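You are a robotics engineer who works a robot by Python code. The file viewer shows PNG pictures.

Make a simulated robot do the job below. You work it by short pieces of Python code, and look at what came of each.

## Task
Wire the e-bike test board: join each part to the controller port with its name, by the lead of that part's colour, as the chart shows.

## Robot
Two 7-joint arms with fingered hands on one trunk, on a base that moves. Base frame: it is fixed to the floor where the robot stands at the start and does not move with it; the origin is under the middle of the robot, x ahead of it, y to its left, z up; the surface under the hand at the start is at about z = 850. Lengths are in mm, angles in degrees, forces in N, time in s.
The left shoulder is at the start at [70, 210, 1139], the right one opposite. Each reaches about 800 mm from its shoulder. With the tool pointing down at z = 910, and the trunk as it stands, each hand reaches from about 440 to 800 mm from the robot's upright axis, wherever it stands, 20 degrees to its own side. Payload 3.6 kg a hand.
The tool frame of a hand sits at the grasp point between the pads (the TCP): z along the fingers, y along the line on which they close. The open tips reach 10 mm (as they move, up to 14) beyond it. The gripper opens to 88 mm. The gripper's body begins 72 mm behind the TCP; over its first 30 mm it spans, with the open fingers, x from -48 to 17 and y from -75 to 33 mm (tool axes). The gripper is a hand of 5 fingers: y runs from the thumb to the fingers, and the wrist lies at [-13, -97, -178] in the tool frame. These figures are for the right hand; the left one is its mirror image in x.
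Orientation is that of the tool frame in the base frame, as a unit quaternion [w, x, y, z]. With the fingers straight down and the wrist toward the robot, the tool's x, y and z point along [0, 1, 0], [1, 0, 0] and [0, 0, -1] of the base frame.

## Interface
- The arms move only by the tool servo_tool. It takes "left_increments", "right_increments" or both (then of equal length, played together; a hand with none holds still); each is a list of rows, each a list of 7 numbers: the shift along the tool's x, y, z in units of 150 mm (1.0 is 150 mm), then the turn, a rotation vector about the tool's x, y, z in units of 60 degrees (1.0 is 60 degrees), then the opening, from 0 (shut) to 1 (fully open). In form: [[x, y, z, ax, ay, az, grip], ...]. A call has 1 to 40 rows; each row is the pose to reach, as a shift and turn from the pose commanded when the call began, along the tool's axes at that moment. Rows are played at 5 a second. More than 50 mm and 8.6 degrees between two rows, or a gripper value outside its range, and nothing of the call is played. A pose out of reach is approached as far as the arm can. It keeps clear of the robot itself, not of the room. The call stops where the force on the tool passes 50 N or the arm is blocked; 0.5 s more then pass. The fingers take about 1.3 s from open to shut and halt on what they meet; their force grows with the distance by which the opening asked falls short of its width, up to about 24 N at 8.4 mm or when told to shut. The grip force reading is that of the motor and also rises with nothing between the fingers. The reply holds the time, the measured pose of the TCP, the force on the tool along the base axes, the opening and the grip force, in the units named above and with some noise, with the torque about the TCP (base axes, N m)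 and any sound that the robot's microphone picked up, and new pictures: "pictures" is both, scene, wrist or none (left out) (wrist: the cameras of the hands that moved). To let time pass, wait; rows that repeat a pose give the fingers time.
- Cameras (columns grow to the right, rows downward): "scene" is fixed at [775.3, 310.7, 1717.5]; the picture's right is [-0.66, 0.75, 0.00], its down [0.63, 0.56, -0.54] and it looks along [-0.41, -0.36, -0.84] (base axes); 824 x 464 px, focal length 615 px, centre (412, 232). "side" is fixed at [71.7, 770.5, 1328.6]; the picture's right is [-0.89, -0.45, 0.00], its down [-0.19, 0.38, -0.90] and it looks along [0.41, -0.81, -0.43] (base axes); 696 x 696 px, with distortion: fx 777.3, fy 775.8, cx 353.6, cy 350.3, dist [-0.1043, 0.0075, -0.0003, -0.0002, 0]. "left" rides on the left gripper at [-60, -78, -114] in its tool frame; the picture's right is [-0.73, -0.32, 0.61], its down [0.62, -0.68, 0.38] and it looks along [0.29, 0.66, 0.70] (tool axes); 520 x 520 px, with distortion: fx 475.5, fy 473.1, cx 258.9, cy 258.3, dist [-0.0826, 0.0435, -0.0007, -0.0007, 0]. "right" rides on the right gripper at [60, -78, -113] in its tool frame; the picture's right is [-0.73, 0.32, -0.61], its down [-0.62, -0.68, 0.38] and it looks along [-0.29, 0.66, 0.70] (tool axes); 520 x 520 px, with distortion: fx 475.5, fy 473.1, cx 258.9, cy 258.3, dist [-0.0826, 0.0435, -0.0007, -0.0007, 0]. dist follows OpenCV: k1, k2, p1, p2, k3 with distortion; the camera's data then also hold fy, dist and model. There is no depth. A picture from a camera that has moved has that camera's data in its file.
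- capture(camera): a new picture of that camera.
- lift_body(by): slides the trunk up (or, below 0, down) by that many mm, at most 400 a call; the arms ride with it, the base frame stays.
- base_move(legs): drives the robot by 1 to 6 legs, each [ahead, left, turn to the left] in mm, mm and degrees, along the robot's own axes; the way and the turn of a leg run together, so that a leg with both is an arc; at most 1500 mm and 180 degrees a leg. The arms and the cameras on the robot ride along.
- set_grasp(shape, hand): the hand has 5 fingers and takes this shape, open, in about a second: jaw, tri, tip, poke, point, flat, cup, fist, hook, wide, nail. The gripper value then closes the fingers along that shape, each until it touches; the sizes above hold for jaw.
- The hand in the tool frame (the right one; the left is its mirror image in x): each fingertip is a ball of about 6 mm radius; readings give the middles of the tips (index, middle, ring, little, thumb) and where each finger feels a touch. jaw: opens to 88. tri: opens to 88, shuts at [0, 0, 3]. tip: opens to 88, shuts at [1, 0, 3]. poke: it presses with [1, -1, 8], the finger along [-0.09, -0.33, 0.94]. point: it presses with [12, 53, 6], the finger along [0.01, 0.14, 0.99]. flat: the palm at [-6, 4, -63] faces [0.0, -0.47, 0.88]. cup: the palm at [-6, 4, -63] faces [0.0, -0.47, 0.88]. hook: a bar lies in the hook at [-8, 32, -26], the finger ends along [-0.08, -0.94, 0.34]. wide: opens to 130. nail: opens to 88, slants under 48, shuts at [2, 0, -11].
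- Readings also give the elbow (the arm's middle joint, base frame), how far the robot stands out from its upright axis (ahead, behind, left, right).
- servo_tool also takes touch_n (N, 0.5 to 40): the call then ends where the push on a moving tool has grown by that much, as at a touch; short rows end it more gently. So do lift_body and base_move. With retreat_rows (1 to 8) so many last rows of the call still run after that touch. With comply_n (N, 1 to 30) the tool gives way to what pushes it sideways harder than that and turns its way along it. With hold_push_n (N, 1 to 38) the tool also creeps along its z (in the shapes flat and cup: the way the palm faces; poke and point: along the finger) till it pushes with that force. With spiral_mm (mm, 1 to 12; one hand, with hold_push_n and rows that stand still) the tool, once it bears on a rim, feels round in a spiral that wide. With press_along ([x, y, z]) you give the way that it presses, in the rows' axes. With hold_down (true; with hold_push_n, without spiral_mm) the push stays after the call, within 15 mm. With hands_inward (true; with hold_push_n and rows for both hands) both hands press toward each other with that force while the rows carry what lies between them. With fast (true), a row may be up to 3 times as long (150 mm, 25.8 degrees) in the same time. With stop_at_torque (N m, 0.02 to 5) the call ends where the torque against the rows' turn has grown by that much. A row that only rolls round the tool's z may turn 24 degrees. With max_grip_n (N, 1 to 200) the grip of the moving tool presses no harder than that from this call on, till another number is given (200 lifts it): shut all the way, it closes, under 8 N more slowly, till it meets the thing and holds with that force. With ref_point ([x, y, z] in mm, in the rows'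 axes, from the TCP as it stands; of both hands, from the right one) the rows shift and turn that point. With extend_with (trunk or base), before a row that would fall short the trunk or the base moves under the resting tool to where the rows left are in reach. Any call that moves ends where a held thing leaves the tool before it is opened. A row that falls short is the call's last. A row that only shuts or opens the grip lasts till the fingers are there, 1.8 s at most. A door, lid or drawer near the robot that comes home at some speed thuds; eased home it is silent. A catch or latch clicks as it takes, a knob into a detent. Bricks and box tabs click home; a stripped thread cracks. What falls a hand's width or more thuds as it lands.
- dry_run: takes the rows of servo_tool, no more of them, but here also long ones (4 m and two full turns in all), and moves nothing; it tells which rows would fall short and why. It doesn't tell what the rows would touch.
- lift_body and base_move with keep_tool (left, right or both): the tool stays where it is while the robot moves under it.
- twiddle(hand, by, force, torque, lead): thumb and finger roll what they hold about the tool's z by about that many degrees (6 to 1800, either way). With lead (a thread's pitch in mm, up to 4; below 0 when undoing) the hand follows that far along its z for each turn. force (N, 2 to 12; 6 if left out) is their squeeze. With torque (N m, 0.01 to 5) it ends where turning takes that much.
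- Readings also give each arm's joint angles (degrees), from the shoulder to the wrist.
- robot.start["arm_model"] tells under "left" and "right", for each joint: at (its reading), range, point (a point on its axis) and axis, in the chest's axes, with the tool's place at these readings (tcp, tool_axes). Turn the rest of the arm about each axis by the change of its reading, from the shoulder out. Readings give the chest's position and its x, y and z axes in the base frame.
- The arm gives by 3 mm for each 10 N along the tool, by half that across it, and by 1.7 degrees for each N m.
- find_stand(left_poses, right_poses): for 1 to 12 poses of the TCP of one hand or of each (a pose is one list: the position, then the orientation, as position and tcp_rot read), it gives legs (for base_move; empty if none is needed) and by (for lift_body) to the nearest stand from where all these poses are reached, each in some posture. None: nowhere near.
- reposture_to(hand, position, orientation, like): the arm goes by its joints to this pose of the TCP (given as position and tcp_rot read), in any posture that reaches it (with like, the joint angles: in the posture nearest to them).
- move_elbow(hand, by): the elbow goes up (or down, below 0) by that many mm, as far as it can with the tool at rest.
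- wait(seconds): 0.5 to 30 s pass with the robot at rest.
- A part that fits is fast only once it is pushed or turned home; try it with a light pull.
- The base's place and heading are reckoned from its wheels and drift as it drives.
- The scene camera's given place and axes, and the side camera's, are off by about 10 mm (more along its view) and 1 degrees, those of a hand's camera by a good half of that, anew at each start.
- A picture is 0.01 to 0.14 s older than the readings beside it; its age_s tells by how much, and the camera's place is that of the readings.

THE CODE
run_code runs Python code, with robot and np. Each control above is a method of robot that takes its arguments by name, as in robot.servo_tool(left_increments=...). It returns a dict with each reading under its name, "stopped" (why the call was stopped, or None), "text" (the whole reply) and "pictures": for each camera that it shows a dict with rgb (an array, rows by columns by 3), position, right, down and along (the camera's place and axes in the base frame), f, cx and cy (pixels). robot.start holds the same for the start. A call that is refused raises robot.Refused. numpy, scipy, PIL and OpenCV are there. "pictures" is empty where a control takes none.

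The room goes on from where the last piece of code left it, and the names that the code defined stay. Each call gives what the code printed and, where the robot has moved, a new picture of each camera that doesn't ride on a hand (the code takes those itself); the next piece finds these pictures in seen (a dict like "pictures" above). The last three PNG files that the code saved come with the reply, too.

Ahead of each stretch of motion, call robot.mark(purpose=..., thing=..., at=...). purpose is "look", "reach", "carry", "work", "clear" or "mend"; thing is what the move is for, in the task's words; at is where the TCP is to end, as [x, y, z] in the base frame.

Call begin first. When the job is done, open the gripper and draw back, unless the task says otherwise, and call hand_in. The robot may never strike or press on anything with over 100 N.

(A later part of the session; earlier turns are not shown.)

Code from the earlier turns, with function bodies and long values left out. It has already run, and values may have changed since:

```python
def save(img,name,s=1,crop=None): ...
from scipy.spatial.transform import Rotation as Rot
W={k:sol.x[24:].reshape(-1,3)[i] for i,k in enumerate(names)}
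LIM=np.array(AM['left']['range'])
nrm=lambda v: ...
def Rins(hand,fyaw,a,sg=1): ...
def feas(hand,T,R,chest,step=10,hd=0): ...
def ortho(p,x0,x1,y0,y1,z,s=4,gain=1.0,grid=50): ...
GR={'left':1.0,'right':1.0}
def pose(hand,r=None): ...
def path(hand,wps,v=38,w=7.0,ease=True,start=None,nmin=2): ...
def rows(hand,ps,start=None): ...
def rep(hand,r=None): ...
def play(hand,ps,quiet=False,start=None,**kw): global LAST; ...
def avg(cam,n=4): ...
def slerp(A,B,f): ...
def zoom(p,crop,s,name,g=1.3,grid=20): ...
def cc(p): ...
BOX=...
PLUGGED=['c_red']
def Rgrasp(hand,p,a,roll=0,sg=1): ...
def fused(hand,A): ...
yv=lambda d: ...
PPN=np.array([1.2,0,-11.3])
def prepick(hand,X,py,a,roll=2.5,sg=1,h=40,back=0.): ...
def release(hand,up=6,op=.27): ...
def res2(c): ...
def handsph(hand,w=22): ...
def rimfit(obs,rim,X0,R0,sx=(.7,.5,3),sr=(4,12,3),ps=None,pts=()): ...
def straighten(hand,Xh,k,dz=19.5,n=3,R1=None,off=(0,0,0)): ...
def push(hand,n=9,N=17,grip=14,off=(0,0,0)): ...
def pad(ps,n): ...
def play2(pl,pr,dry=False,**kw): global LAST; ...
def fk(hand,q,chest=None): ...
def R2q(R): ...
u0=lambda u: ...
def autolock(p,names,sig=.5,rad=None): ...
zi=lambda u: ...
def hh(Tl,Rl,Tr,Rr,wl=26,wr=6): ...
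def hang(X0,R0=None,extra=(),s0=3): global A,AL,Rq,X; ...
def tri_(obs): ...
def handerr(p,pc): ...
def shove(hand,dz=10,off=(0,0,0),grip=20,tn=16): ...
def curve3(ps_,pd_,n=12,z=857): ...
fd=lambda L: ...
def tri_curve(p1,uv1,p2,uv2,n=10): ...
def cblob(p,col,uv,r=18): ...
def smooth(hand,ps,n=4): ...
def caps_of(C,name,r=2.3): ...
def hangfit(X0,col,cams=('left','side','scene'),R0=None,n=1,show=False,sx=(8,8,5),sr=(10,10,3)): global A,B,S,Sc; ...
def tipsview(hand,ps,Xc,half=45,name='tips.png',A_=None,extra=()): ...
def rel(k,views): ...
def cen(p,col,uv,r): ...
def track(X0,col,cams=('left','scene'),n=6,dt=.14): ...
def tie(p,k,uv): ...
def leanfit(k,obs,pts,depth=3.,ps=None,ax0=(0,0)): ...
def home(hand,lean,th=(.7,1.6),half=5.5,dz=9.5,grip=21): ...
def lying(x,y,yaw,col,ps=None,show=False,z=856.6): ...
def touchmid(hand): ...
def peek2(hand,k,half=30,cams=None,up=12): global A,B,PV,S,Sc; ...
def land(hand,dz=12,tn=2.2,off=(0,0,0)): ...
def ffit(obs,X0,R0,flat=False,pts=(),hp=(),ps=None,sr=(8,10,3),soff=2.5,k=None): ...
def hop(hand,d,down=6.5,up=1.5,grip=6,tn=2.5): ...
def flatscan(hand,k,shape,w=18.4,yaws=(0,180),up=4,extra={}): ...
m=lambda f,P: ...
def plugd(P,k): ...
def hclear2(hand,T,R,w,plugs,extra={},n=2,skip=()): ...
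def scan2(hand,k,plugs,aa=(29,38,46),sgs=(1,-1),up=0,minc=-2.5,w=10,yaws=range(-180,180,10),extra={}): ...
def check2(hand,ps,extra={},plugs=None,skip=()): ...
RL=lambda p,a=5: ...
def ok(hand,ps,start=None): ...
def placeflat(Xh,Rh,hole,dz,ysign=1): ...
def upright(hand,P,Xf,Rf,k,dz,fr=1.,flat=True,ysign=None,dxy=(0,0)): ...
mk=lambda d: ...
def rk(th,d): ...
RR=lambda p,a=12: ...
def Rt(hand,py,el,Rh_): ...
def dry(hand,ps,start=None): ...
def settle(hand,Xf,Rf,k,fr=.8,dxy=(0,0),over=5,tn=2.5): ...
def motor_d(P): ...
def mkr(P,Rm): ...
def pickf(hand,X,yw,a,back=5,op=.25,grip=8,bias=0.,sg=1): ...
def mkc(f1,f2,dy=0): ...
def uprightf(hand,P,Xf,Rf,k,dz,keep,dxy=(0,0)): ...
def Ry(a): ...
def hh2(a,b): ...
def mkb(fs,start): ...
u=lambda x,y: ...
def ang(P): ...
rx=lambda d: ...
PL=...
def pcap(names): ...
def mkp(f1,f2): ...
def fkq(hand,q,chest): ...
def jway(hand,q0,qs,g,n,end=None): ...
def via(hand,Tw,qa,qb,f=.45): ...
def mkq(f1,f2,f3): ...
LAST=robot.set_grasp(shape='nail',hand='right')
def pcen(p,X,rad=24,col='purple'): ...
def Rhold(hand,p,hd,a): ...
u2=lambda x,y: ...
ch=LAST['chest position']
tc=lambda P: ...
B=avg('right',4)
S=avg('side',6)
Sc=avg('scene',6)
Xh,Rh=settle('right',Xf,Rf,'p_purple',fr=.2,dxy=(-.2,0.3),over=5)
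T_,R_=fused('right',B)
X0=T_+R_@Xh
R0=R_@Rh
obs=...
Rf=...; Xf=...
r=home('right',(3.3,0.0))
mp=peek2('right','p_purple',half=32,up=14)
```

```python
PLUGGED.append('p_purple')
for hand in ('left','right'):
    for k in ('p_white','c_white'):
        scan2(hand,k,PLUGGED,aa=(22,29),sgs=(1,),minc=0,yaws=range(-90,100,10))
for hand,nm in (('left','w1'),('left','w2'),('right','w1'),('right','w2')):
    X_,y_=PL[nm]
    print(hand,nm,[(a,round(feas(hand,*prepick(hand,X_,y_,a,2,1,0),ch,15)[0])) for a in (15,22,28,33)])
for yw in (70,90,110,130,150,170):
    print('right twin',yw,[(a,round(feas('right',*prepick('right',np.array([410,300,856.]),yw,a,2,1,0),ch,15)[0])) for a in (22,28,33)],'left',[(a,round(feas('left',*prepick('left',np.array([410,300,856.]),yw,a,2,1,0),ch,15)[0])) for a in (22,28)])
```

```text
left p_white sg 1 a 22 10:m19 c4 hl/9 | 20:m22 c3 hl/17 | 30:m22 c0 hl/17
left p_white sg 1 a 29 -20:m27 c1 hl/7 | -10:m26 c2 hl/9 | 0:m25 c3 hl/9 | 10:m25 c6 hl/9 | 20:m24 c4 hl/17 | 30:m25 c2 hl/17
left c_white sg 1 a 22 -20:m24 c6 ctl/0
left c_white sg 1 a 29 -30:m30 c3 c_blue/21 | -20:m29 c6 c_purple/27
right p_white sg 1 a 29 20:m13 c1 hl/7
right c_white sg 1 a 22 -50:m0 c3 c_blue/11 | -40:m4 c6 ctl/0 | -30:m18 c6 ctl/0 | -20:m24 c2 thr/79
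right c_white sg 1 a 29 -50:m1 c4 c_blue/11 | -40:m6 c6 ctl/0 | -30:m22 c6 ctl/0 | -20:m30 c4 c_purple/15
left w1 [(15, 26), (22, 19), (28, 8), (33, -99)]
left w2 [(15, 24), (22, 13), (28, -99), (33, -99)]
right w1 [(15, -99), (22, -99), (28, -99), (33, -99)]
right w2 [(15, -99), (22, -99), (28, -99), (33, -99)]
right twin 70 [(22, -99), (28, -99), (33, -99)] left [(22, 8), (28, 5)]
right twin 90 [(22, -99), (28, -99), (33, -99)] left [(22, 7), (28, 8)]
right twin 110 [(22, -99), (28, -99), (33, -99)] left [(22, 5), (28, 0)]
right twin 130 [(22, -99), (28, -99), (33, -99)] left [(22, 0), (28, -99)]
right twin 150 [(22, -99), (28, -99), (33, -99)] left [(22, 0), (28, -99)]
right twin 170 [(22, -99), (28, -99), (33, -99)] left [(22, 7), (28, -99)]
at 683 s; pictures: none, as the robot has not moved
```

```python
print(LIM)
for P_ in ([420,300],[420,240],[480,240],[380,300],[520,120]):
    for hand in ('left','right'):
        for dzc in (0,):
            c_=np.array(ch)+[0,0,dzc]
            for a in (10,22):
                print(P_,hand,dzc,a,' '.join('%d:%d'%(yw,max(-9,feas(hand,*prepick(hand,np.array(P_+[856.]),yw,a,2,1,0),c_,15)[0])) for yw in range(0,360,20)))
m_,q_,E_=feas('left',*prepick('left',np.array([420,300,856.]),90,22,2,1,0),ch,15); print(m_,q_.round())
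for hd in (0,10,20):
    R=Rins('left',hd,26); T=W['p_white']+[0,0,14.4]-R@(PPN*[-1,1,1]); print(hd,feas('left',T,R,ch,15)[1].round())
R=Rins('left',-22,26); T=W['c_white']+[0,0,14.4]-R@(PPN*[-1,1,1]); print(feas('left',T,R,ch,15)[1].round())
print(feas('left',*prepick('left',PL['w1'][0],PL['w1'][1],24,2,1,0),ch,15)[1].round())
```

```text
[[ -66.  170.]
 [ -23.  147.]
 [-147.  147.]
 [   2.  144.]
 [-164.  164.]
 [ -81.   81.]
 [-172.  172.]]
[420, 300] left 0 10 0:10 20:5 40:7 60:9 80:8 100:7 120:6 140:10 160:18 180:26 200:40 220:49 240:52 260:52 280:50 300:32 320:24 340:16
[420, 300] left 0 22 0:14 20:6 40:5 60:8 80:6 100:7 120:-9 140:-9 160:-9 180:9 200:25 220:39 240:45 260:45 280:45 300:45 320:35 340:24
[420, 300] right 0 10 0:-9 20:-9 40:-9 60:-9 80:-9 100:-9 120:-9 140:-9 160:-9 180:-9 200:-9 220:-9 240:-9 260:-9 280:-9 300:-9 320:-9 340:-9
[420, 300] right 0 22 0:-9 20:-9 40:-9 60:-9 80:-9 100:-9 120:-9 140:-9 160:-9 180:-9 200:-9 220:-9 240:-9 260:-9 280:-9 300:-9 320:-9 340:-9
[420, 240] left 0 10 0:5 20:4 40:5 60:7 80:9 100:8 120:10 140:15 160:21 180:34 200:42 220:52 240:52 260:51 280:40 300:29 320:22 340:12
[420, 240] left 0 22 0:12 20:2 40:3 60:5 80:4 100:5 120:-1 140:0 160:7 180:18 200:32 220:44 240:45 260:45 280:45 300:40 320:31 340:22
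[420, 240] right 0 10 0:-9 20:-9 40:-9 60:-9 80:-9 100:-5 120:0 140:-3 160:-9 180:-9 200:-9 220:-9 240:-9 260:-9 280:-9 300:-9 320:-9 340:-9
[420, 240] right 0 22 0:-9 20:-9 40:-9 60:-9 80:-4 100:3 120:3 140:-9 160:-9 180:-9 200:-9 220:-9 240:-9 260:-9 280:-9 300:-9 320:-9 340:-9
[480, 240] left 0 10 0:9 20:6 40:7 60:6 80:-9 100:-9 120:-9 140:-9 160:-9 180:20 200:35 220:52 240:52 260:52 280:46 300:30 320:21 340:13
[480, 240] left 0 22 0:11 20:4 40:5 60:3 80:-9 100:-9 120:-9 140:-9 160:-9 180:-9 200:14 220:38 240:45 260:45 280:45 300:41 320:31 340:21
[480, 240] right 0 10 0:-9 20:-9 40:-9 60:-9 80:-9 100:-9 120:-9 140:-9 160:-9 180:-9 200:-9 220:-9 240:-9 260:-9 280:-9 300:-9 320:-9 340:-9
[480, 240] right 0 22 0:-9 20:-9 40:-9 60:-9 80:-9 100:-9 120:-9 140:-9 160:-9 180:-9 200:-9 220:-9 240:-9 260:-9 280:-9 300:-9 320:-9 340:-9
[380, 300] left 0 10 0:8 20:4 40:5 60:7 80:10 100:12 120:14 140:17 160:21 180:32 200:45 220:52 240:52 260:49 280:44 300:33 320:25 340:17
[380, 300] left 0 22 0:15 20:6 40:4 60:6 80:9 100:7 120:6 140:7 160:12 180:20 200:29 220:44 240:45 260:45 280:45 300:44 320:37 340:26
[380, 300] right 0 10 0:-9 20:-9 40:-9 60:-9 80:-9 100:-9 120:-9 140:-9 160:-9 180:-9 200:-9 220:-9 240:-9 260:-9 280:-9 300:-9 320:-9 340:-9
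[380, 300] right 0 22 0:-9 20:-9 40:-9 60:-9 80:-9 100:-9 120:-9 140:-9 160:-9 180:-9 200:-9 220:-9 240:-9 260:-9 280:-9 300:-9 320:-9 340:-9
[520, 120] left 0 10 0:9 20:4 40:-9 60:-9 80:-9 100:-9 120:-9 140:-9 160:-9 180:-9 200:37 220:51 240:52 260:52 280:37 300:25 320:16 340:13
[520, 120] left 0 22 0:9 20:4 40:-9 60:-9 80:-9 100:-9 120:-9 140:-9 160:-9 180:-9 200:-9 220:37 240:45 260:45 280:45 300:33 320:23 340:14
[520, 120] right 0 10 0:-9 20:-9 40:-9 60:-9 80:8 100:14 120:15 140:-9 160:-9 180:-9 200:-9 220:-9 240:-9 260:-9 280:-9 300:-9 320:-9 340:-9
[520, 120] right 0 22 0:-9 20:-9 40:-9 60:7 80:16 100:18 120:15 140:-9 160:-9 180:-9 200:-9 220:-9 240:-9 260:-9 280:-9 300:-9 320:-9 340:-9
7.656448601918555 [ 66. -13. 139.  44.  27.  67.   3.]
0 [ -18.   60.  -74.  106. -114.  -45.   61.]
10 [ -25.   56.  -68.  106. -107.  -49.   55.]
20 [ -36.   48.  -55.  107. -107.  -49.   52.]
[ -21.   22.  -35.  104. -101.   22.   24.]
[  59.   34. -124.   40.  -22.   65.   76.]
at 683 s; pictures: none, as the robot has not moved
```

```python
for P_ in ([420,300],[380,300]):
  for dzc in (-250,-180,-120,-60,0):
    c_=np.array(ch)+[0,0,dzc]
    for hand in ('left','right'):
        out=[]
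        for yw in (60,90,120,150,180):
            m_,q_,*_=feas(hand,*prepick(hand,np.array(P_+[856.]),yw,22,2,1,0),c_,15)
            out.append('%d:%d %s'%(yw,max(-9,m_),'' if q_ is None or m_<0 else ','.join('%d'%v for v in q_)))
        print(P_,hand,dzc,' | '.join(out))
save(ortho(Sc,300,660,-120,380,853,s=3,gain=1.5),'o.png')
```

```text
[420, 300] left -250 60:-4  | 90:-4  | 120:0  | 150:0 108,42,-146,80,148,-79,-104 | 180:10 103,58,-133,85,-35,70,100
[420, 300] right -250 60:-9  | 90:0 68,-22,-93,70,31,-73,108 | 120:7 69,-15,-91,71,46,-53,73 | 150:5 71,-17,-88,56,82,-46,18 | 180:-9 
[420, 300] left -180 60:0  | 90:-2  | 120:2 95,-15,141,75,38,78,5 | 150:4 95,40,-141,72,145,-76,-107 | 180:13 87,55,-124,78,141,-67,-83
[420, 300] right -180 60:-9  | 90:0  | 120:5 55,-17,-86,63,35,-50,65 | 150:1 64,-21,-93,46,86,-39,8 | 180:-9 
[420, 300] left -120 60:2 90,27,-142,89,-85,78,37 | 90:0 87,27,-139,75,114,-80,-135 | 120:4 86,-12,141,65,39,76,8 | 150:5 83,37,-136,62,144,-75,-111 | 180:14 75,51,-117,68,139,-66,-88
[420, 300] right -120 60:-9  | 90:-2  | 120:2 51,-20,-90,51,34,-40,63 | 150:-5  | 180:-9 
[420, 300] left -60 60:5 80,23,-140,78,-88,75,35 | 90:4 78,-18,141,63,28,62,-3 | 120:3 75,-8,141,50,-139,-77,-166 | 150:4 71,31,-130,47,143,-76,-116 | 180:17 71,41,-129,54,-24,63,78
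[420, 300] right -60 60:-9  | 90:-9  | 120:-5  | 150:-9  | 180:-9 
[420, 300] left 0 60:8 69,19,-138,63,90,-72,-148 | 90:7 66,-12,139,43,27,66,3 | 120:-9  | 150:-9  | 180:9 57,30,-122,29,-22,71,70
[420, 300] right 0 60:-9  | 90:-9  | 120:-9  | 150:-9  | 180:-9 
[380, 300] left -250 60:-2  | 90:-2  | 120:2 109,-20,142,94,36,75,-1 | 150:3 -60,143,13,91,-19,69,66 | 180:10 -54,136,6,96,-7,57,78
[380, 300] right -250 60:-9  | 90:0 68,-22,-95,77,30,-78,113 | 120:7 69,-15,-93,79,41,-58,81 | 150:7 70,-15,-90,68,73,-46,30 | 180:-3 
[380, 300] left -180 60:0 102,31,-146,107,95,-79,-135 | 90:1 100,33,-144,95,114,-79,-127 | 120:4 98,-18,142,87,39,71,0 | 150:3 89,52,-126,84,130,-77,-97 | 180:17 91,62,-128,89,137,-63,-81
[380, 300] right -180 60:-9  | 90:0 52,-22,-93,69,15,-73,107 | 120:7 53,-15,-89,71,30,-54,73 | 150:5 56,-17,-84,59,64,-46,19 | 180:-9 
[380, 300] left -120 60:2 92,29,-144,99,91,-76,-135 | 90:4 90,31,-142,87,111,-76,-128 | 120:6 88,36,-140,78,-52,74,60 | 150:7 87,43,-139,75,141,-68,-108 | 180:19 75,58,-118,80,136,-61,-86
[380, 300] right -120 60:-9  | 90:0  | 120:5 49,-17,-93,61,27,-45,72 | 150:2 51,-20,-88,46,69,-39,9 | 180:-9 
[380, 300] left -60 60:4 81,26,-142,88,88,-73,-136 | 90:7 79,27,-139,75,109,-73,-131 | 120:7 76,31,-136,66,-53,73,56 | 150:12 74,38,-133,63,140,-68,-112 | 180:19 63,52,-110,68,135,-61,-91
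[380, 300] right -60 60:-9  | 90:-5  | 120:0 38,-22,-85,45,20,-36,61 | 150:-9  | 180:-9 
[380, 300] left 0 60:6 70,22,-140,74,87,-70,-140 | 90:8 68,22,-136,60,108,-72,-137 | 120:6 64,25,-131,48,126,-74,-130 | 150:9 61,31,-127,43,-38,71,60 | 180:20 60,40,-123,50,-26,60,73
[380, 300] right 0 60:-9  | 90:-9  | 120:-9  | 150:-9  | 180:-9
at 683 s; pictures: o.png
```

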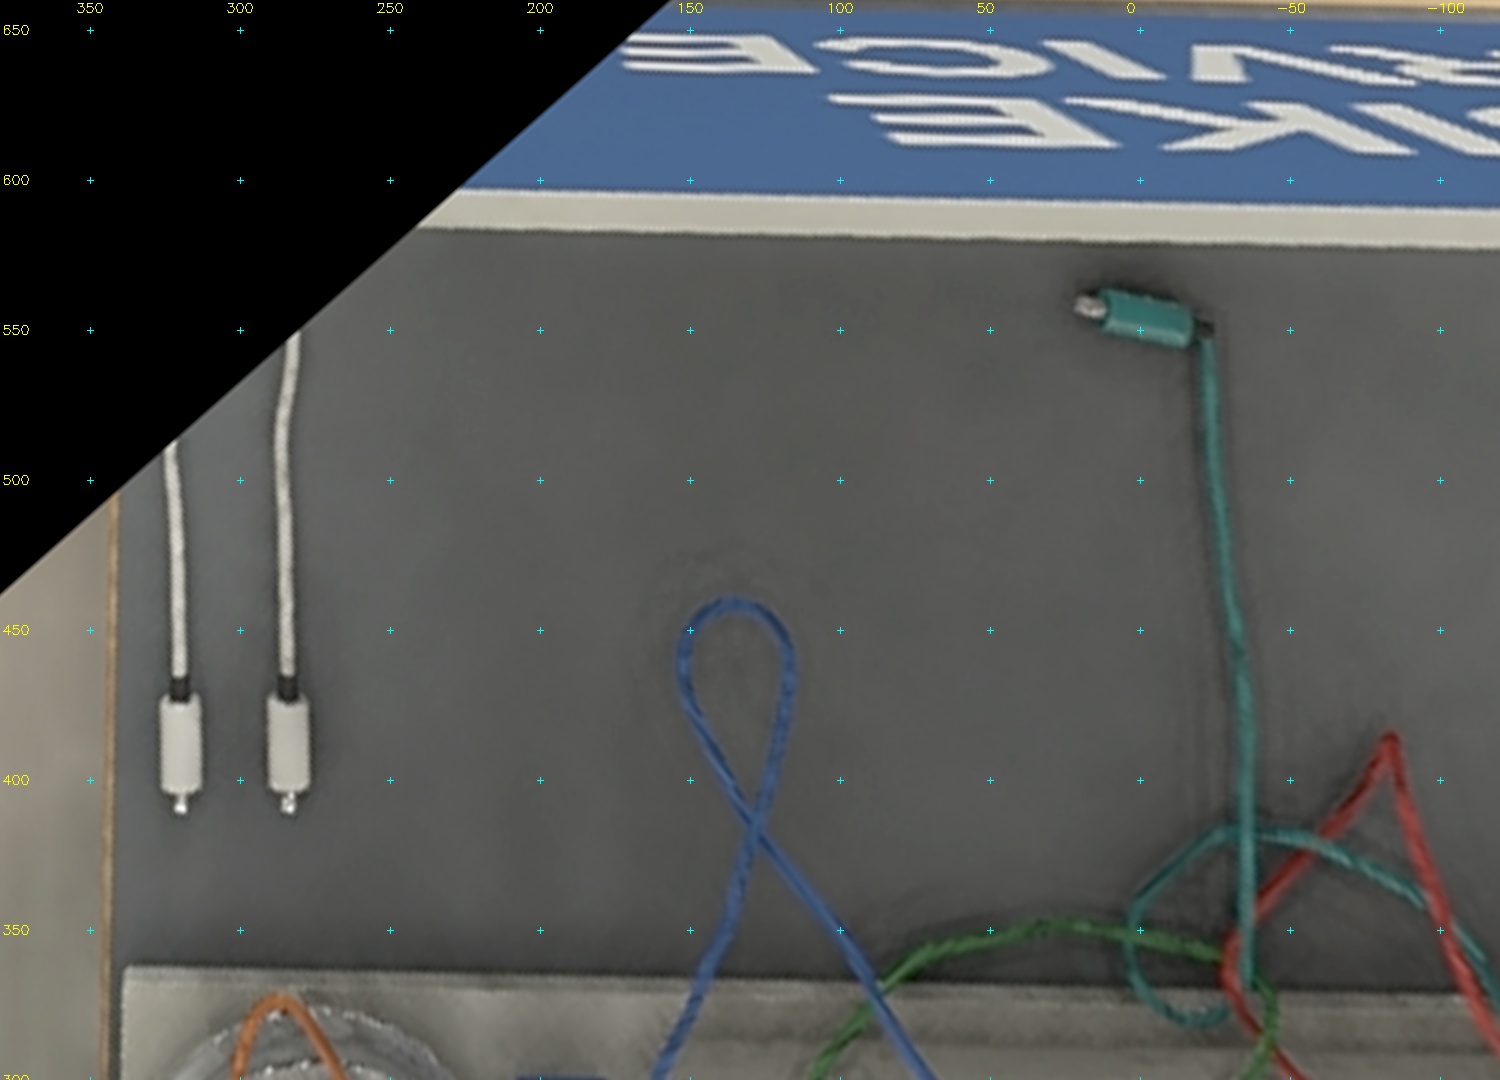

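```python
for up in (0,6,9):
    print('--- up',up)
    print('case1: yellow last'); scan2('right','c_yellow',PLUGGED+['c_white'],aa=(22,30,38),sgs=(1,),minc=-1.5,up=up,yaws=range(-60,100,10))
    print('case2: yellow first'); scan2('right','c_yellow',PLUGGED,aa=(15,22,30),sgs=(1,),minc=-1.5,up=up,yaws=range(-60,100,10))
    print('case2: white last'); scan2('left','c_white',PLUGGED+['c_yellow'],aa=(22,30,38),sgs=(1,),minc=-1.5,up=up,yaws=range(-100,60,10))
```

```text
--- up 0
case1: yellow last
right c_yellow sg 1 a 30 70:m41 c-1 c_purple/62 | 80:m36 c-1 c_purple/61
right c_yellow sg 1 a 38 70:m41 c6 ctl/0 | 80:m39 c6 c_white/60 | 90:m28 c2 c_white/60
case2: yellow first
right c_yellow sg 1 a 22 20:m24 c-2 p_yellow/79 | 30:m24 c-1 ctl/75
right c_yellow sg 1 a 30 20:m29 c1 c_blue/27 | 30:m31 c5 c_blue/27 | 70:m41 c-1 c_purple/62 | 80:m36 c-1 c_purple/61
case2: white last
left c_white sg 1 a 30 -100:m18 c-1 c_yellow/60 | -80:m33 c-2 c_blue/61 | -70:m43 c-1 c_blue/62
left c_white sg 1 a 38 -100:m22 c-1 c_yellow/60 | -90:m29 c2 c_yellow/60 | -80:m35 c6 c_yellow/60 | -70:m43 c6 ctl/0
--- up 6
case1: yellow last
right c_yellow sg 1 a 30 70:m41 c5 c_purple/62 | 80:m37 c3 c_purple/61 | 90:m26 c2 c_purple/61
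right c_yellow sg 1 a 38 50:m33 c1 c_white/18 | 60:m38 c1 c_teal/75 | 70:m41 c10 c_white/35 | 80:m39 c10 c_white/60 | 90:m28 c6 c_white/60
case2: yellow first
right c_yellow sg 1 a 22 10:m30 c0 c_blue/27 | 20:m30 c3 c_blue/3 | 30:m30 c-0 ctl/75
right c_yellow sg 1 a 30 10:m27 c-0 c_blue/27 | 20:m28 c3 c_blue/3 | 30:m29 c6 c_blue/3 | 40:m32 c0 c_purple/22 | 70:m41 c5 c_purple/62 | 80:m37 c3 c_purple/61 | 90:m26 c2 c_purple/61
case2: white last
left c_white sg 1 a 22 -100:m16 c0 c_blue/61 | 10:m30 c-1 c_yellow/15
left c_white sg 1 a 30 -100:m19 c1 c_yellow/60 | -90:m29 c2 c_blue/61 | -80:m33 c3 c_blue/61 | -70:m44 c5 c_blue/62 | 10:m28 c-1 c_yellow/15
left c_white sg 1 a 38 -100:m22 c4 c_yellow/10 | -90:m29 c6 c_yellow/60 | -80:m35 c10 c_yellow/60 | -70:m42 c10 c_yellow/35 | -60:m37 c1 c_green/75 | -50:m33 c1 c_yellow/18
--- up 9
case1: yellow last
right c_yellow sg 1 a 22 70:m33 c-1 c_purple/62
right c_yellow sg 1 a 30 50:m35 c-1 c_pink/79 | 70:m41 c8 c_white/35 | 80:m37 c6 c_purple/61 | 90:m26 c5 c_purple/61
right c_yellow sg 1 a 38 50:m33 c1 c_white/18 | 60:m37 c1 c_teal/75 | 70:m41 c12 c_white/35 | 80:m39 c12 c_white/35 | 90:m28 c8 c_white/60
case2: yellow first
right c_yellow sg 1 a 22 10:m30 c0 c_blue/3 | 20:m30 c3 c_blue/3 | 30:m32 c1 ctl/75 | 70:m33 c-1 c_purple/62
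right c_yellow sg 1 a 30 10:m27 c0 c_blue/3 | 20:m27 c3 c_blue/3 | 30:m29 c6 c_blue/3 | 40:m31 c2 c_purple/22 | 50:m35 c-1 c_pink/79 | 70:m41 c8 c_purple/62 | 80:m37 c6 c_purple/61 | 90:m26 c5 c_purple/61
case2: white last
left c_white sg 1 a 22 -100:m16 c1 c_blue/60 | -70:m33 c-1 c_blue/62 | 10:m32 c-1 c_yellow/15
left c_white sg 1 a 30 -100:m19 c3 c_yellow/60 | -90:m29 c5 c_blue/61 | -80:m33 c6 c_blue/61 | -70:m43 c8 c_yellow/35 | -50:m34 c-0 c_blue/23 | 10:m27 c-1 c_yellow/15
left c_white sg 1 a 38 -100:m23 c4 c_yellow/10 | -90:m29 c8 c_yellow/60 | -80:m35 c12 c_yellow/35 | -70:m41 c12 c_yellow/35 | -60:m36 c1 c_green/75 | -50:m32 c1 c_yellow/18
at 683 s; pictures: none, as the robot has not moved
```

```python
S=avg('side',6); Sc=avg('scene',6); A=avg('left',3)
PL['w1']=lying(406.5,281.2,182.4,'white',show=True); PL['w2']=lying(405.2,317.2,181.7,'white'); print(PL['w1'],PL['w2'])
Tp,Rp=prepick('left',PL['w1'][0],PL['w1'][1],23,2,1,45)
stl=fused('left',A)
pl=path('left',[(np.array([430,230,1080.]),slerp(stl[1],Rp,.75),.4),(Tp+[0,0,40],Rp,.24),(Tp,Rp,.24)],v=32,w=7,start=stl)
print(len(pl),robot.dry_run(left_increments=rows('left',pl,stl))['text'])
```

```text
autofit [ 0.26 -0.04  0.07  0.23 -0.02 -0.  ] n [22, 20] medres 0.2 X [406.43 281.24 856.34] axis [-1.   -0.04  0.  ] tip [382.45 280.33 856.35]
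autofit [ 0.24 -0.05  0.02 -0.39 -0.18  0.01] n [22, 20] medres 0.16 X [405.18 317.25 856.36] axis [-1.   -0.04  0.  ] tip [381.2  316.38 856.43]
(array([406.43, 281.24, 856.34]), np.float64(-177.8338254227204)) (array([405.18, 317.25, 856.36]), np.float64(-177.91189638285596))
16 every row is in reach
left fingertips at the last pose, as now bent (base frame): [[403.0, 241.0, 891.0], [424.0, 284.0, 928.0], [440.0, 288.0, 930.0], [451.0, 289.0, 931.0], [400.0, 323.0, 895.0]]
at 683 s; pictures: scene, side, fit.png
```

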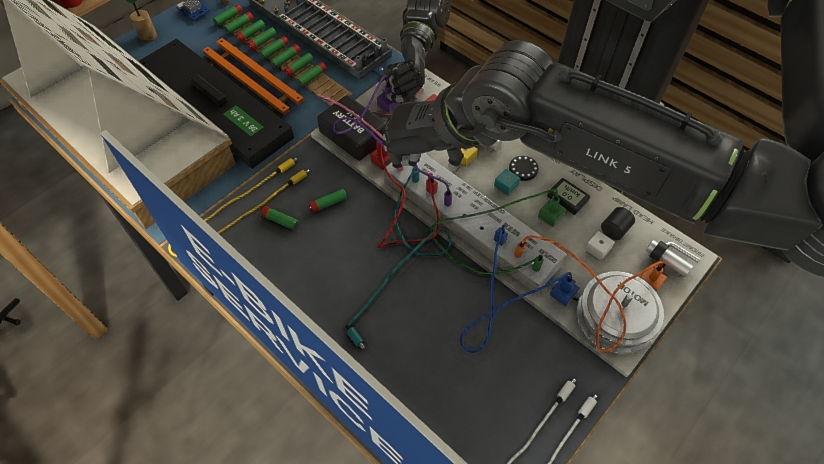

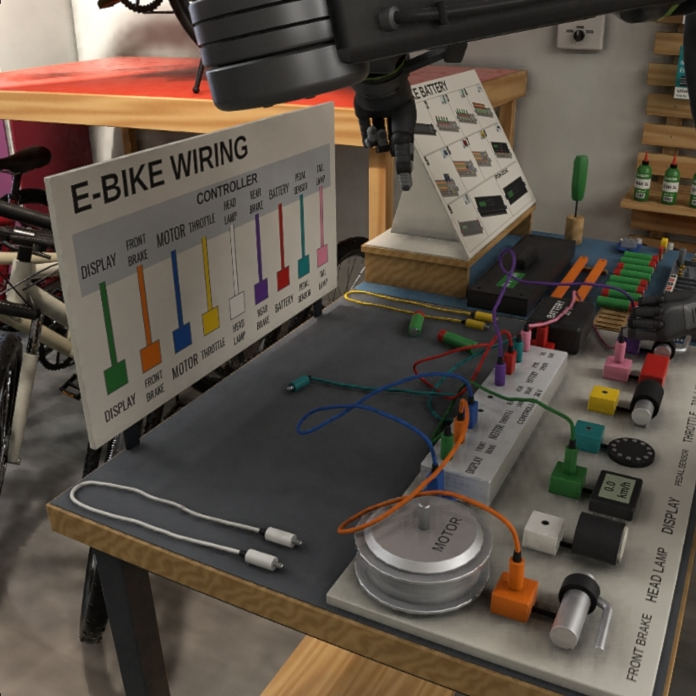

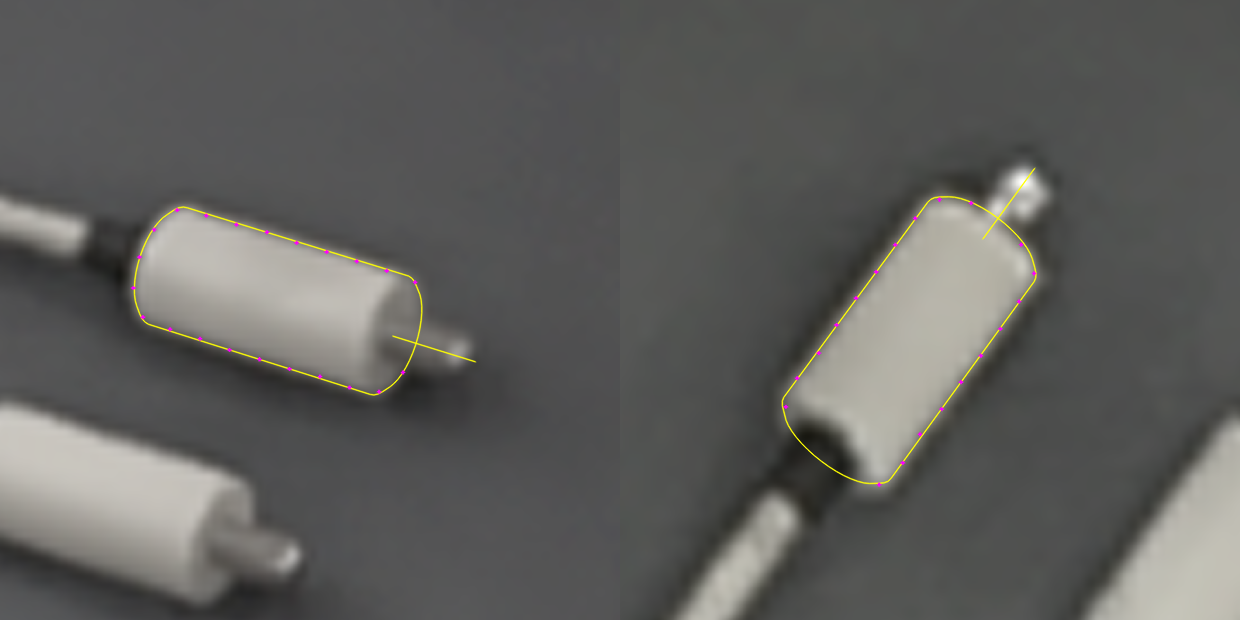

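```python
T_,R_=pose('right'); f_=nrm(R_[:,2]*[1,1,0])
pr=[(T_+[0,0,3],R_,0),(T_+[0,0,5],R_,.12),(T_+[0,0,6],R_,.2)]
R2_=Rins('right',-12,30)
GR['right']=.2
pr+=path('right',[(T_+[0,0,14]-f_*16,R_,.2),(T_+[0,0,40]-f_*30,slerp(R_,R2_,.5),.2),(np.array([165,-300,1010.]),R2_,.22)],v=15,w=4,start=(T_+[0,0,6],R_))
GR['right']=0
check2('right',pr,skip=('in_p_purple','p_purple'))
print([hclear2('right',a_,b_,18,['p_purple'],{},1,tuple(BOX))[0][0] for a_,b_,_ in pr])
pl=path('left',[(np.array([430,230,1080.]),slerp(stl[1],Rp,.75),.4),(Tp+[0,0,40],Rp,.24),(Tp,Rp,.24)],v=32,w=7,start=pose('left'))
check2('left',pl)
play2(pl,pr,dry=True)
```

```text
right 13 margin [8, 9, 10, 17, 18, 21, 15, 13, 13, 13, 13, 1, 0]
  clear [((6.9, 'rb', 18), 0), ((8.9, 'rb', 18), 1), ((9.6, 'rb', 18), 2), ((12.2, 'rb', 17), 3)]
[-5.5, -5.5, -5.1, 1.0, 6.9, 16.1, 24.7, 33.5, 44.6, 57.1, 70.3, 80.5, 85.4]
left 16 margin [27, 28, 30, 32, 34, 32, 27, 22, 18, 18, 21, 22, 20, 19, 18, 18]
  clear [((48.8, 'mat', 0), 15), ((59.5, 'mat', 0), 14), ((80.2, 'motor', 0), 13), ((97.6, 'motor', 0), 12)]
16 ['every row is in reach', 'left fingertips at the last pose, as now bent (base frame): [[404.0, 241.0, 891.0], [425.0, 284.0, 929.0], [441.0, 288.0, 931.0], [453.0, 289.0, 932.0], [402.0, 324.0, 895.0]]', 'right fingertips at the last pose, as now bent (base frame): [[154.0, -293.0, 1009.0], [124.0, -295.0, 1038.0], [126.0, -298.0, 1052.0], [127.0, -299.0, 1063.0], [151.0, -309.0, 1014.0]]']
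at 683 s; pictures: scene, side
```

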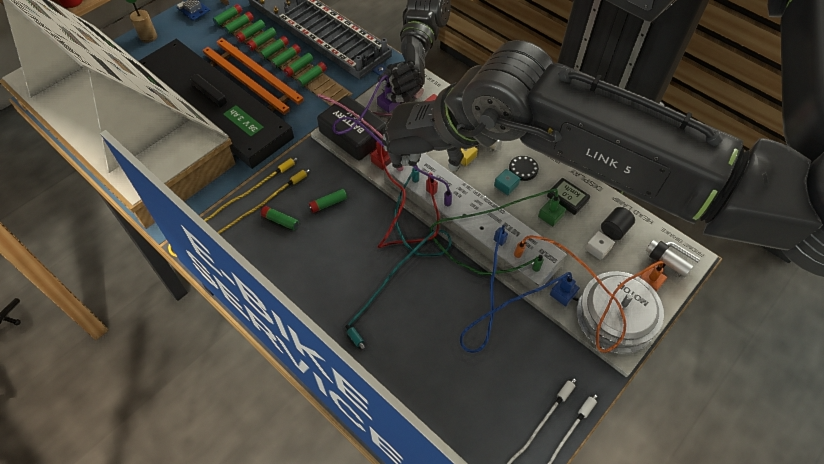

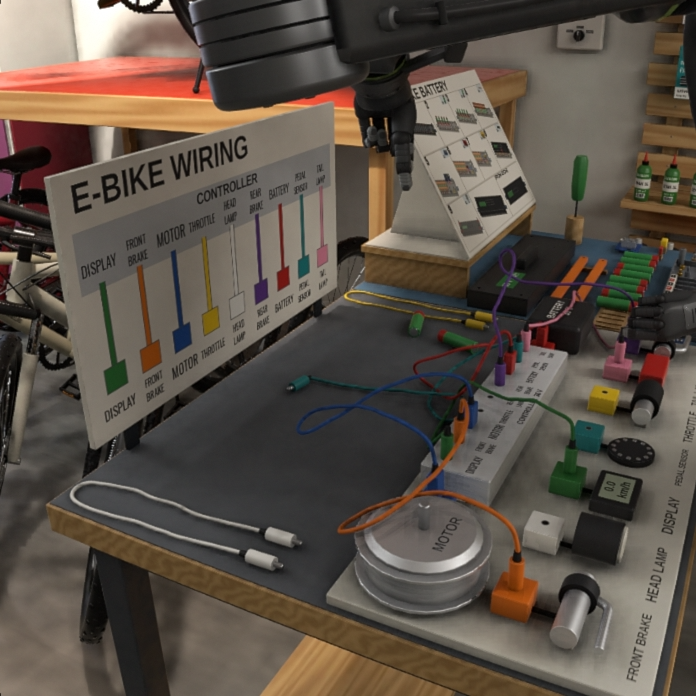

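```python
robot.mark(purpose='clear',thing='purple plug at the rear brake',at=[172,-300,975])
release('right',5,.2); rep('right')
T_,R_=pose('right'); R2_=Rins('right',-15,36)
pr=path('right',[(T_+[0,0,8]-f_*16,R_,.2),(T_+[0,0,34]-f_*27,slerp(R_,R2_,.5),.2),(np.array([175,-300,975.]),R2_,.22)],v=11,w=3)
pl=path('left',[(np.array([430,230,1080.]),slerp(stl[1],Rp,.75),.4),(Tp+[0,0,40],Rp,.24),(Tp,Rp,.24)],v=32,w=7)
check2('right',pr,skip=('in_p_purple','p_purple'))
if ok('right',pr) and ok('left',pl):
    robot.mark(purpose='reach',thing='white lead plug',at=list(Tp-[0,0,45]))
    play2(pl,pr)
    A=avg('left',4); S=avg('side',6); Sc=avg('scene',6)
    mp=tipsview('left',[A,S,Sc],PL['w1'][0]+[0,10,15],half=60,A_=A,extra=[PL['w1'][0],PL['w2'][0],PL['w1'][0]+24*yv(PL['w1'][1]),PL['w2'][0]+24*yv(PL['w2'][1])]); print(LAST['left_fingertips'],fused('left',A)[0],Tp)
```

```text
t 685.0 right pos [190.7, -296.7, 895.9] F [-1.1, 0.1, -0.3] M [0.01, -0.05, 0.01] w 18.4 gf 0.1 q [-52.1, 46.6, -24.3, 94.0, 34.2, 50.3, -89.3] chest 1381.8 stopped None
   > right_touch: [-, [-10.5, 2.4, -21.2], -, -, -]
   > right joints allow a turn about the tool's z of: [70.0, -110.0]
right 11 margin [13, 17, 19, 22, 18, 15, 14, 14, 14, 6, 5]
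  clear [((7.5, 'rb', 18), 0), ((11.2, 'rb', 17), 1), ((17.4, 'rb', 15), 2), ((25.6, 'rb', 13), 3)]
every row is in reach
every row is in reach
t 689.7 left pos [402.2, 283.6, 895.8] F [0.1, -0.6, 0.5] M [0.03, -0.01, 0.0] w 21.4 gf 0.0 q [48.5, 47.1, -83.7, 60.3, 119.4, -70.4, -84.4] chest 1381.0 stopped None
   > left joints allow a turn about the tool's z of: [20.0, -50.0]
   > right joints allow a turn about the tool's z of: [240.0, -40.0]
t 689.7 right pos [174.4, -300.4, 973.3] F [-0.4, 0.3, 0.8] M [-0.01, 0.01, -0.02] w 19.8 gf 0.0 q [-64.4, 83.7, -33.3, 124.4, 78.1, 54.4, -110.6] chest 1381.0 stopped None
   > left joints allow a turn about the tool's z of: [20.0, -50.0]
   > right joints allow a turn about the tool's z of: [240.0, -40.0]
[[-1.9, 15.7, -10.1], [7.1, -3.0, -38.8], [20.8, -5.5, -46.8], [30.9, -6.8, -51.7], [-1.3, -16.7, -12.1]] [403.55 283.97 895.63] [403.11 281.49 895.14]
at 690 s; pictures: scene, side, tips.png
```

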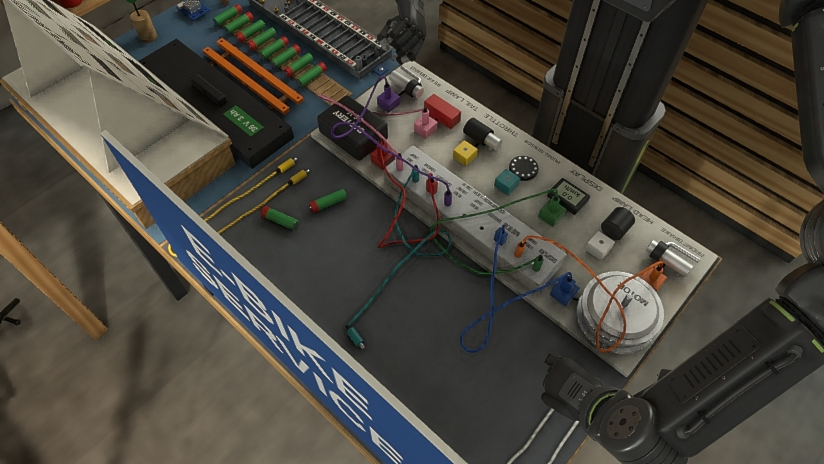

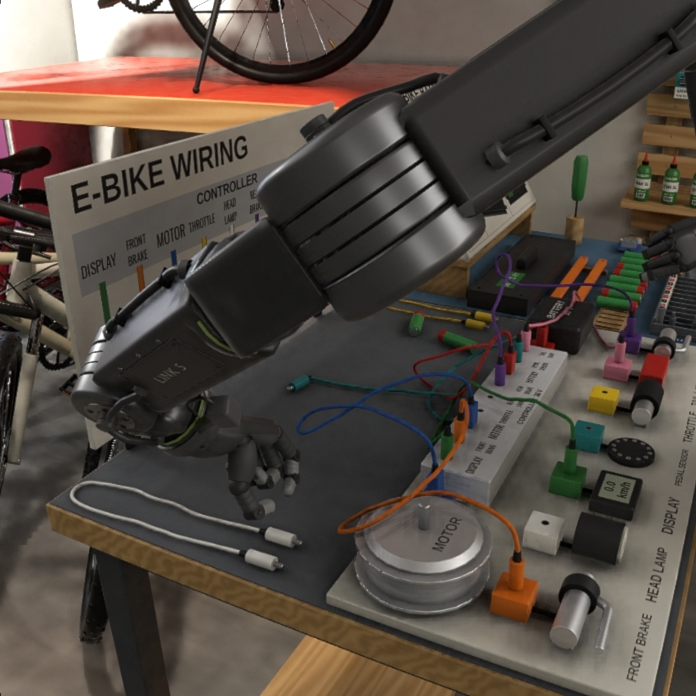

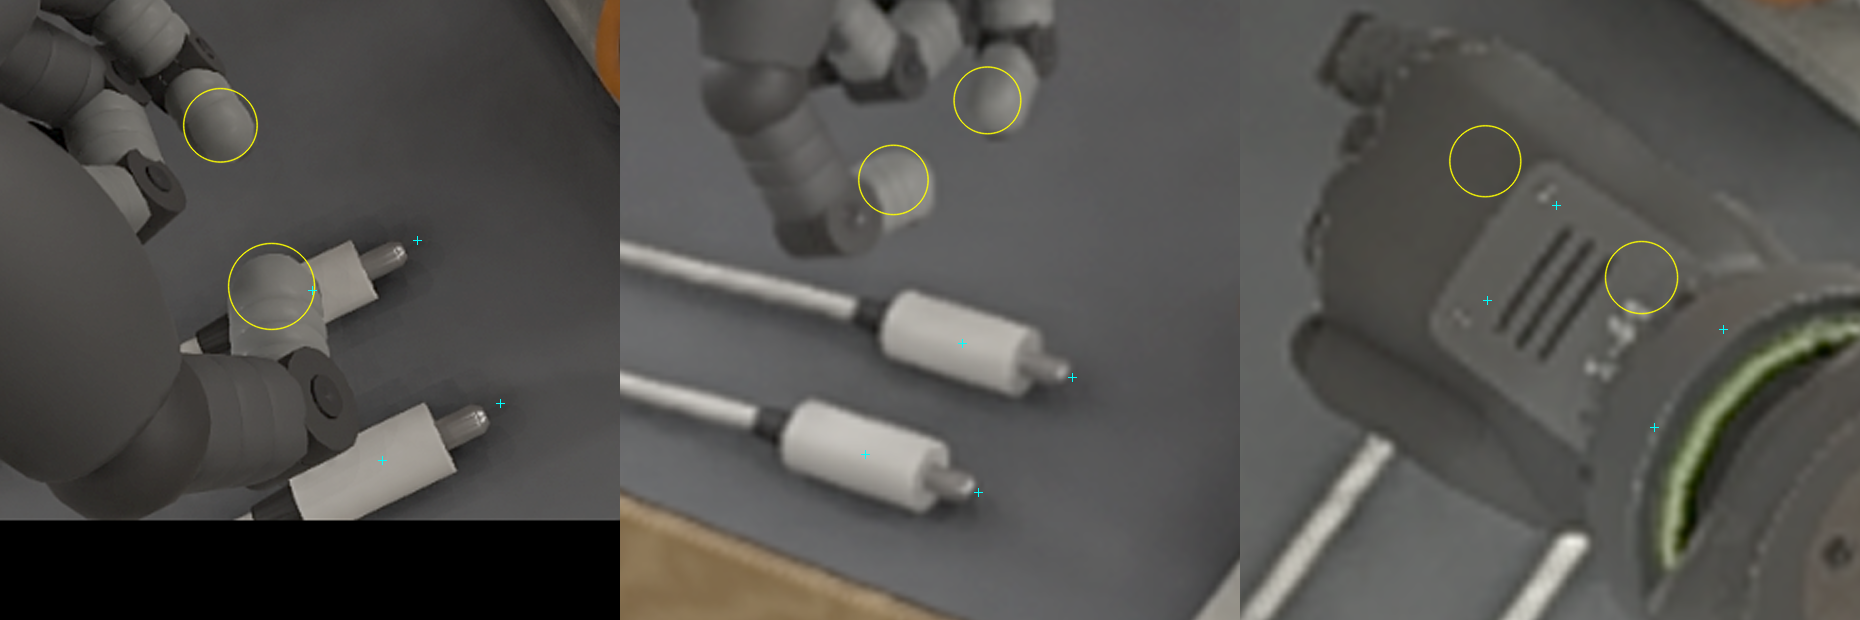

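```python
st=fused('left',A)
Rp=Rgrasp('left',yv(187),25,2*(-1),1); pp=PPN*[-1,1,1]
TP=lambda P_: np.array(P_)-Rp@pp
ps=path('left',[(TP([411,279.5,878]),Rp,.25),(TP([411,276.5,867]),Rp,.25),(TP([411,270,863.5]),Rp,.25),(TP([411,265,860.5]),Rp,.25)],v=7,w=4,start=st)
ex=pcap(['w2'])
print([hclear2('left',a_,b_,22,[],ex,1,('mat',))[0][0] for a_,b_,_ in ps])
if ok('left',ps,st):
    play('left',ps,start=st,touch_n=5)
    if not LAST['stopped']:
        T0,R0=pose('left'); play('left',[(T0,R0,.25)]*4,hold_push_n=3.5,press_along=list(R0.T@[0,0,-1]))
    A=avg('left',4); S=avg('side',6)
    mp=tipsview('left',[A,S],np.array([406,275,860.]),half=45,A_=A,extra=[PL['w1'][0],PL['w2'][0]]); T_,R_=fused('left',A); print((T_+np.array(LAST['left_fingertips'])[[0,4]]@R_.T).round(1))
```

```text
[38.2, 32.5, 26.9, 21.2, 15.6, 10.2, 5.6, 4.8, 6.0, 6.9]
every row is in reach
t 692.4 left pos [407.9, 264.4, 849.7] F [-0.4, 0.3, 0.5] M [0.02, -0.01, 0.03] w 21.4 gf 0.0 q [45.6, 37.2, -84.1, 44.5, 123.1, -69.3, -88.1] chest 1380.4 stopped None
   > left joints allow a turn about the tool's z of: [10.0, -50.0]
t 693.8 left pos [405.9, 264.7, 846.6] F [-0.6, -0.2, 1.1] M [-0.01, -0.01, -0.01] w 22.0 gf 0.1 q [45.3, 36.5, -83.9, 43.2, 123.1, -69.5, -88.9] chest 1380.5 stopped None
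   > left_mean force: [-0.16, 0.17, 0.67]
   > left_touch: [[2.6, 18.1, -6.1], -, -, -, -]
   > right_mean force: [-0.24, 0.0, 0.06]
   > left joints allow a turn about the tool's z of: [10.0, -50.0]
[[412.  247.  856.6]
 [408.8 280.7 858.6]]
at 694 s; pictures: scene, side, tips.png
```

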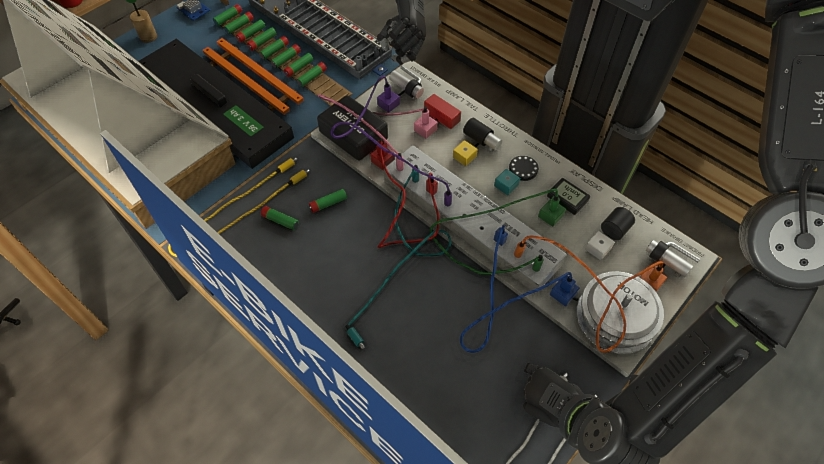

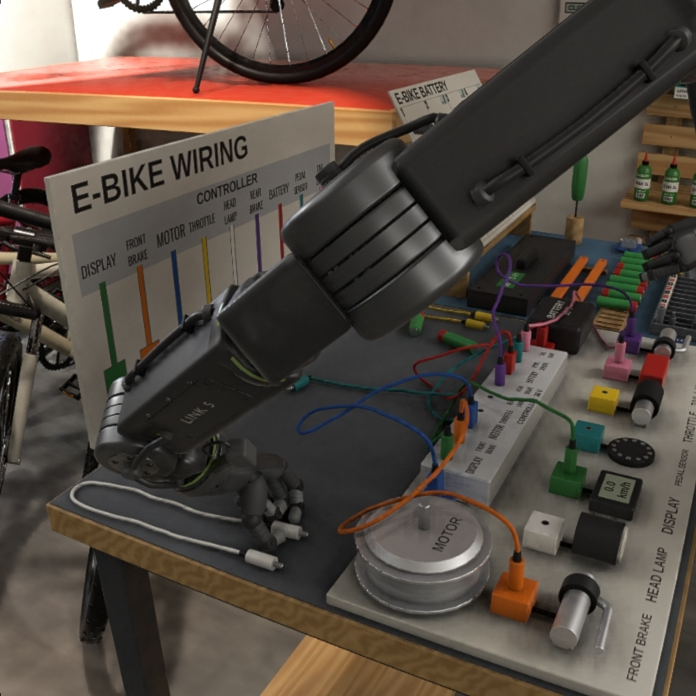

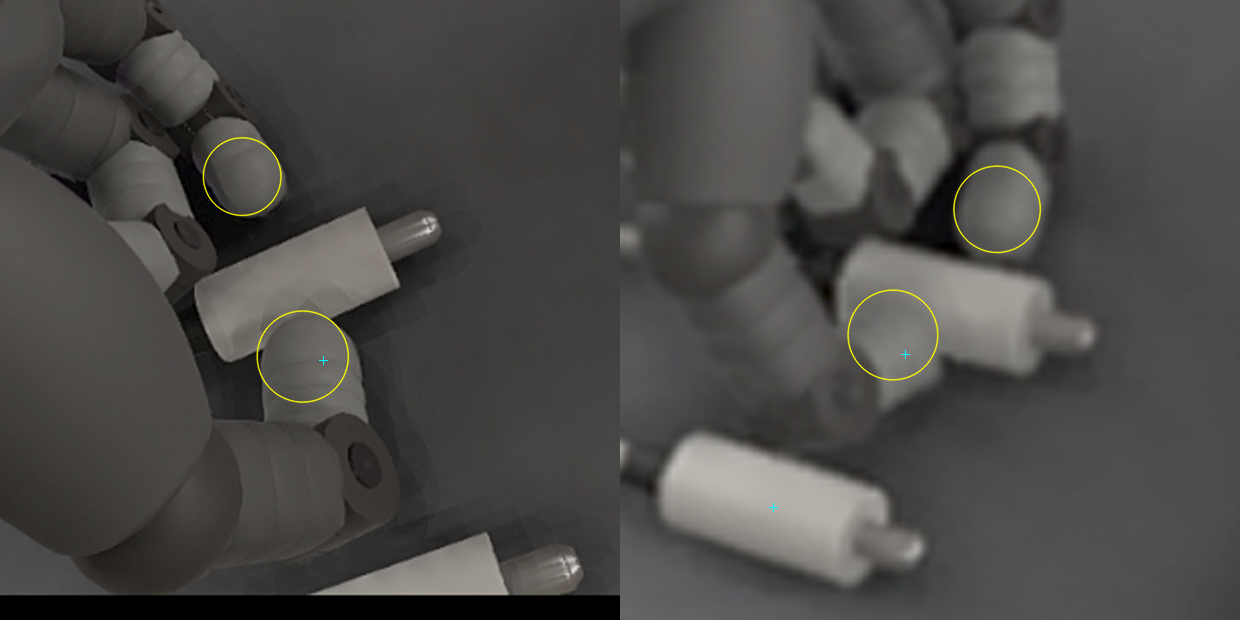

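```python
T0,R0=pose('left'); Pc=T0+R0@pp
Rr=Rot.from_rotvec(yv(187)*np.radians(1.5)).as_matrix()@R0
print('thumb dz',((Rr-R0)@np.array([0,-17,0]))[2])
if ((Rr-R0)@np.array([0,-17,0]))[2]>0: Rr=Rot.from_rotvec(-yv(187)*np.radians(1.5)).as_matrix()@R0
T1=Pc-Rr@pp+[0,0,-.5]
play('left',[(T1,Rr,.25)]*3+[(T1,Rr,0)]*2,hold_push_n=3.5,press_along=list(R0.T@[0,0,-1]),max_grip_n=6)
A=avg('left',4); S=avg('side',6); Sc=avg('scene',6)
mp=tipsview('left',[A,S],np.array([406,270,860.]),half=35,A_=A); T_,R_=fused('left',A); print(LAST['left_fingertips'],(T_+np.array(LAST['left_fingertips'])[[0,4]]@R_.T).round(1))
save(ortho(cc(Sc),150,420,-130,200,912,s=4,gain=1.4),'o.png')
zz=zoom(S,(420,330,640,480),6,'z.png')
```

```text
thumb dz -0.44493782782169444
t 695.5 left pos [408.0, 262.4, 845.4] F [-0.5, 0.6, 3.2] M [-0.01, -0.04, -0.03] w 10.7 gf 5.9 q [44.8, 35.8, -82.9, 41.1, 124.0, -70.7, -91.0] chest 1380.6 stopped None
   > left_mean force: [-0.06, -0.17, 3.71]
   > left_touch: [[0.0, 7.6, -6.8], -, -, -, [0.1, -11.2, -9.1]]
   > right_mean force: [-0.12, 0.31, 0.1]
   > left joints allow a turn about the tool's z of: [10.0, -50.0]
[[-2.3, 7.6, -9.8], [7.1, -3.0, -38.8], [20.8, -5.5, -46.8], [30.9, -6.8, -51.7], [-3.0, -15.0, -12.0]] [[411.3 255.5 855.6]
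 [408.9 277.9 858.2]]
at 695 s; pictures: scene, side, tips.png, o.png, z.png
```

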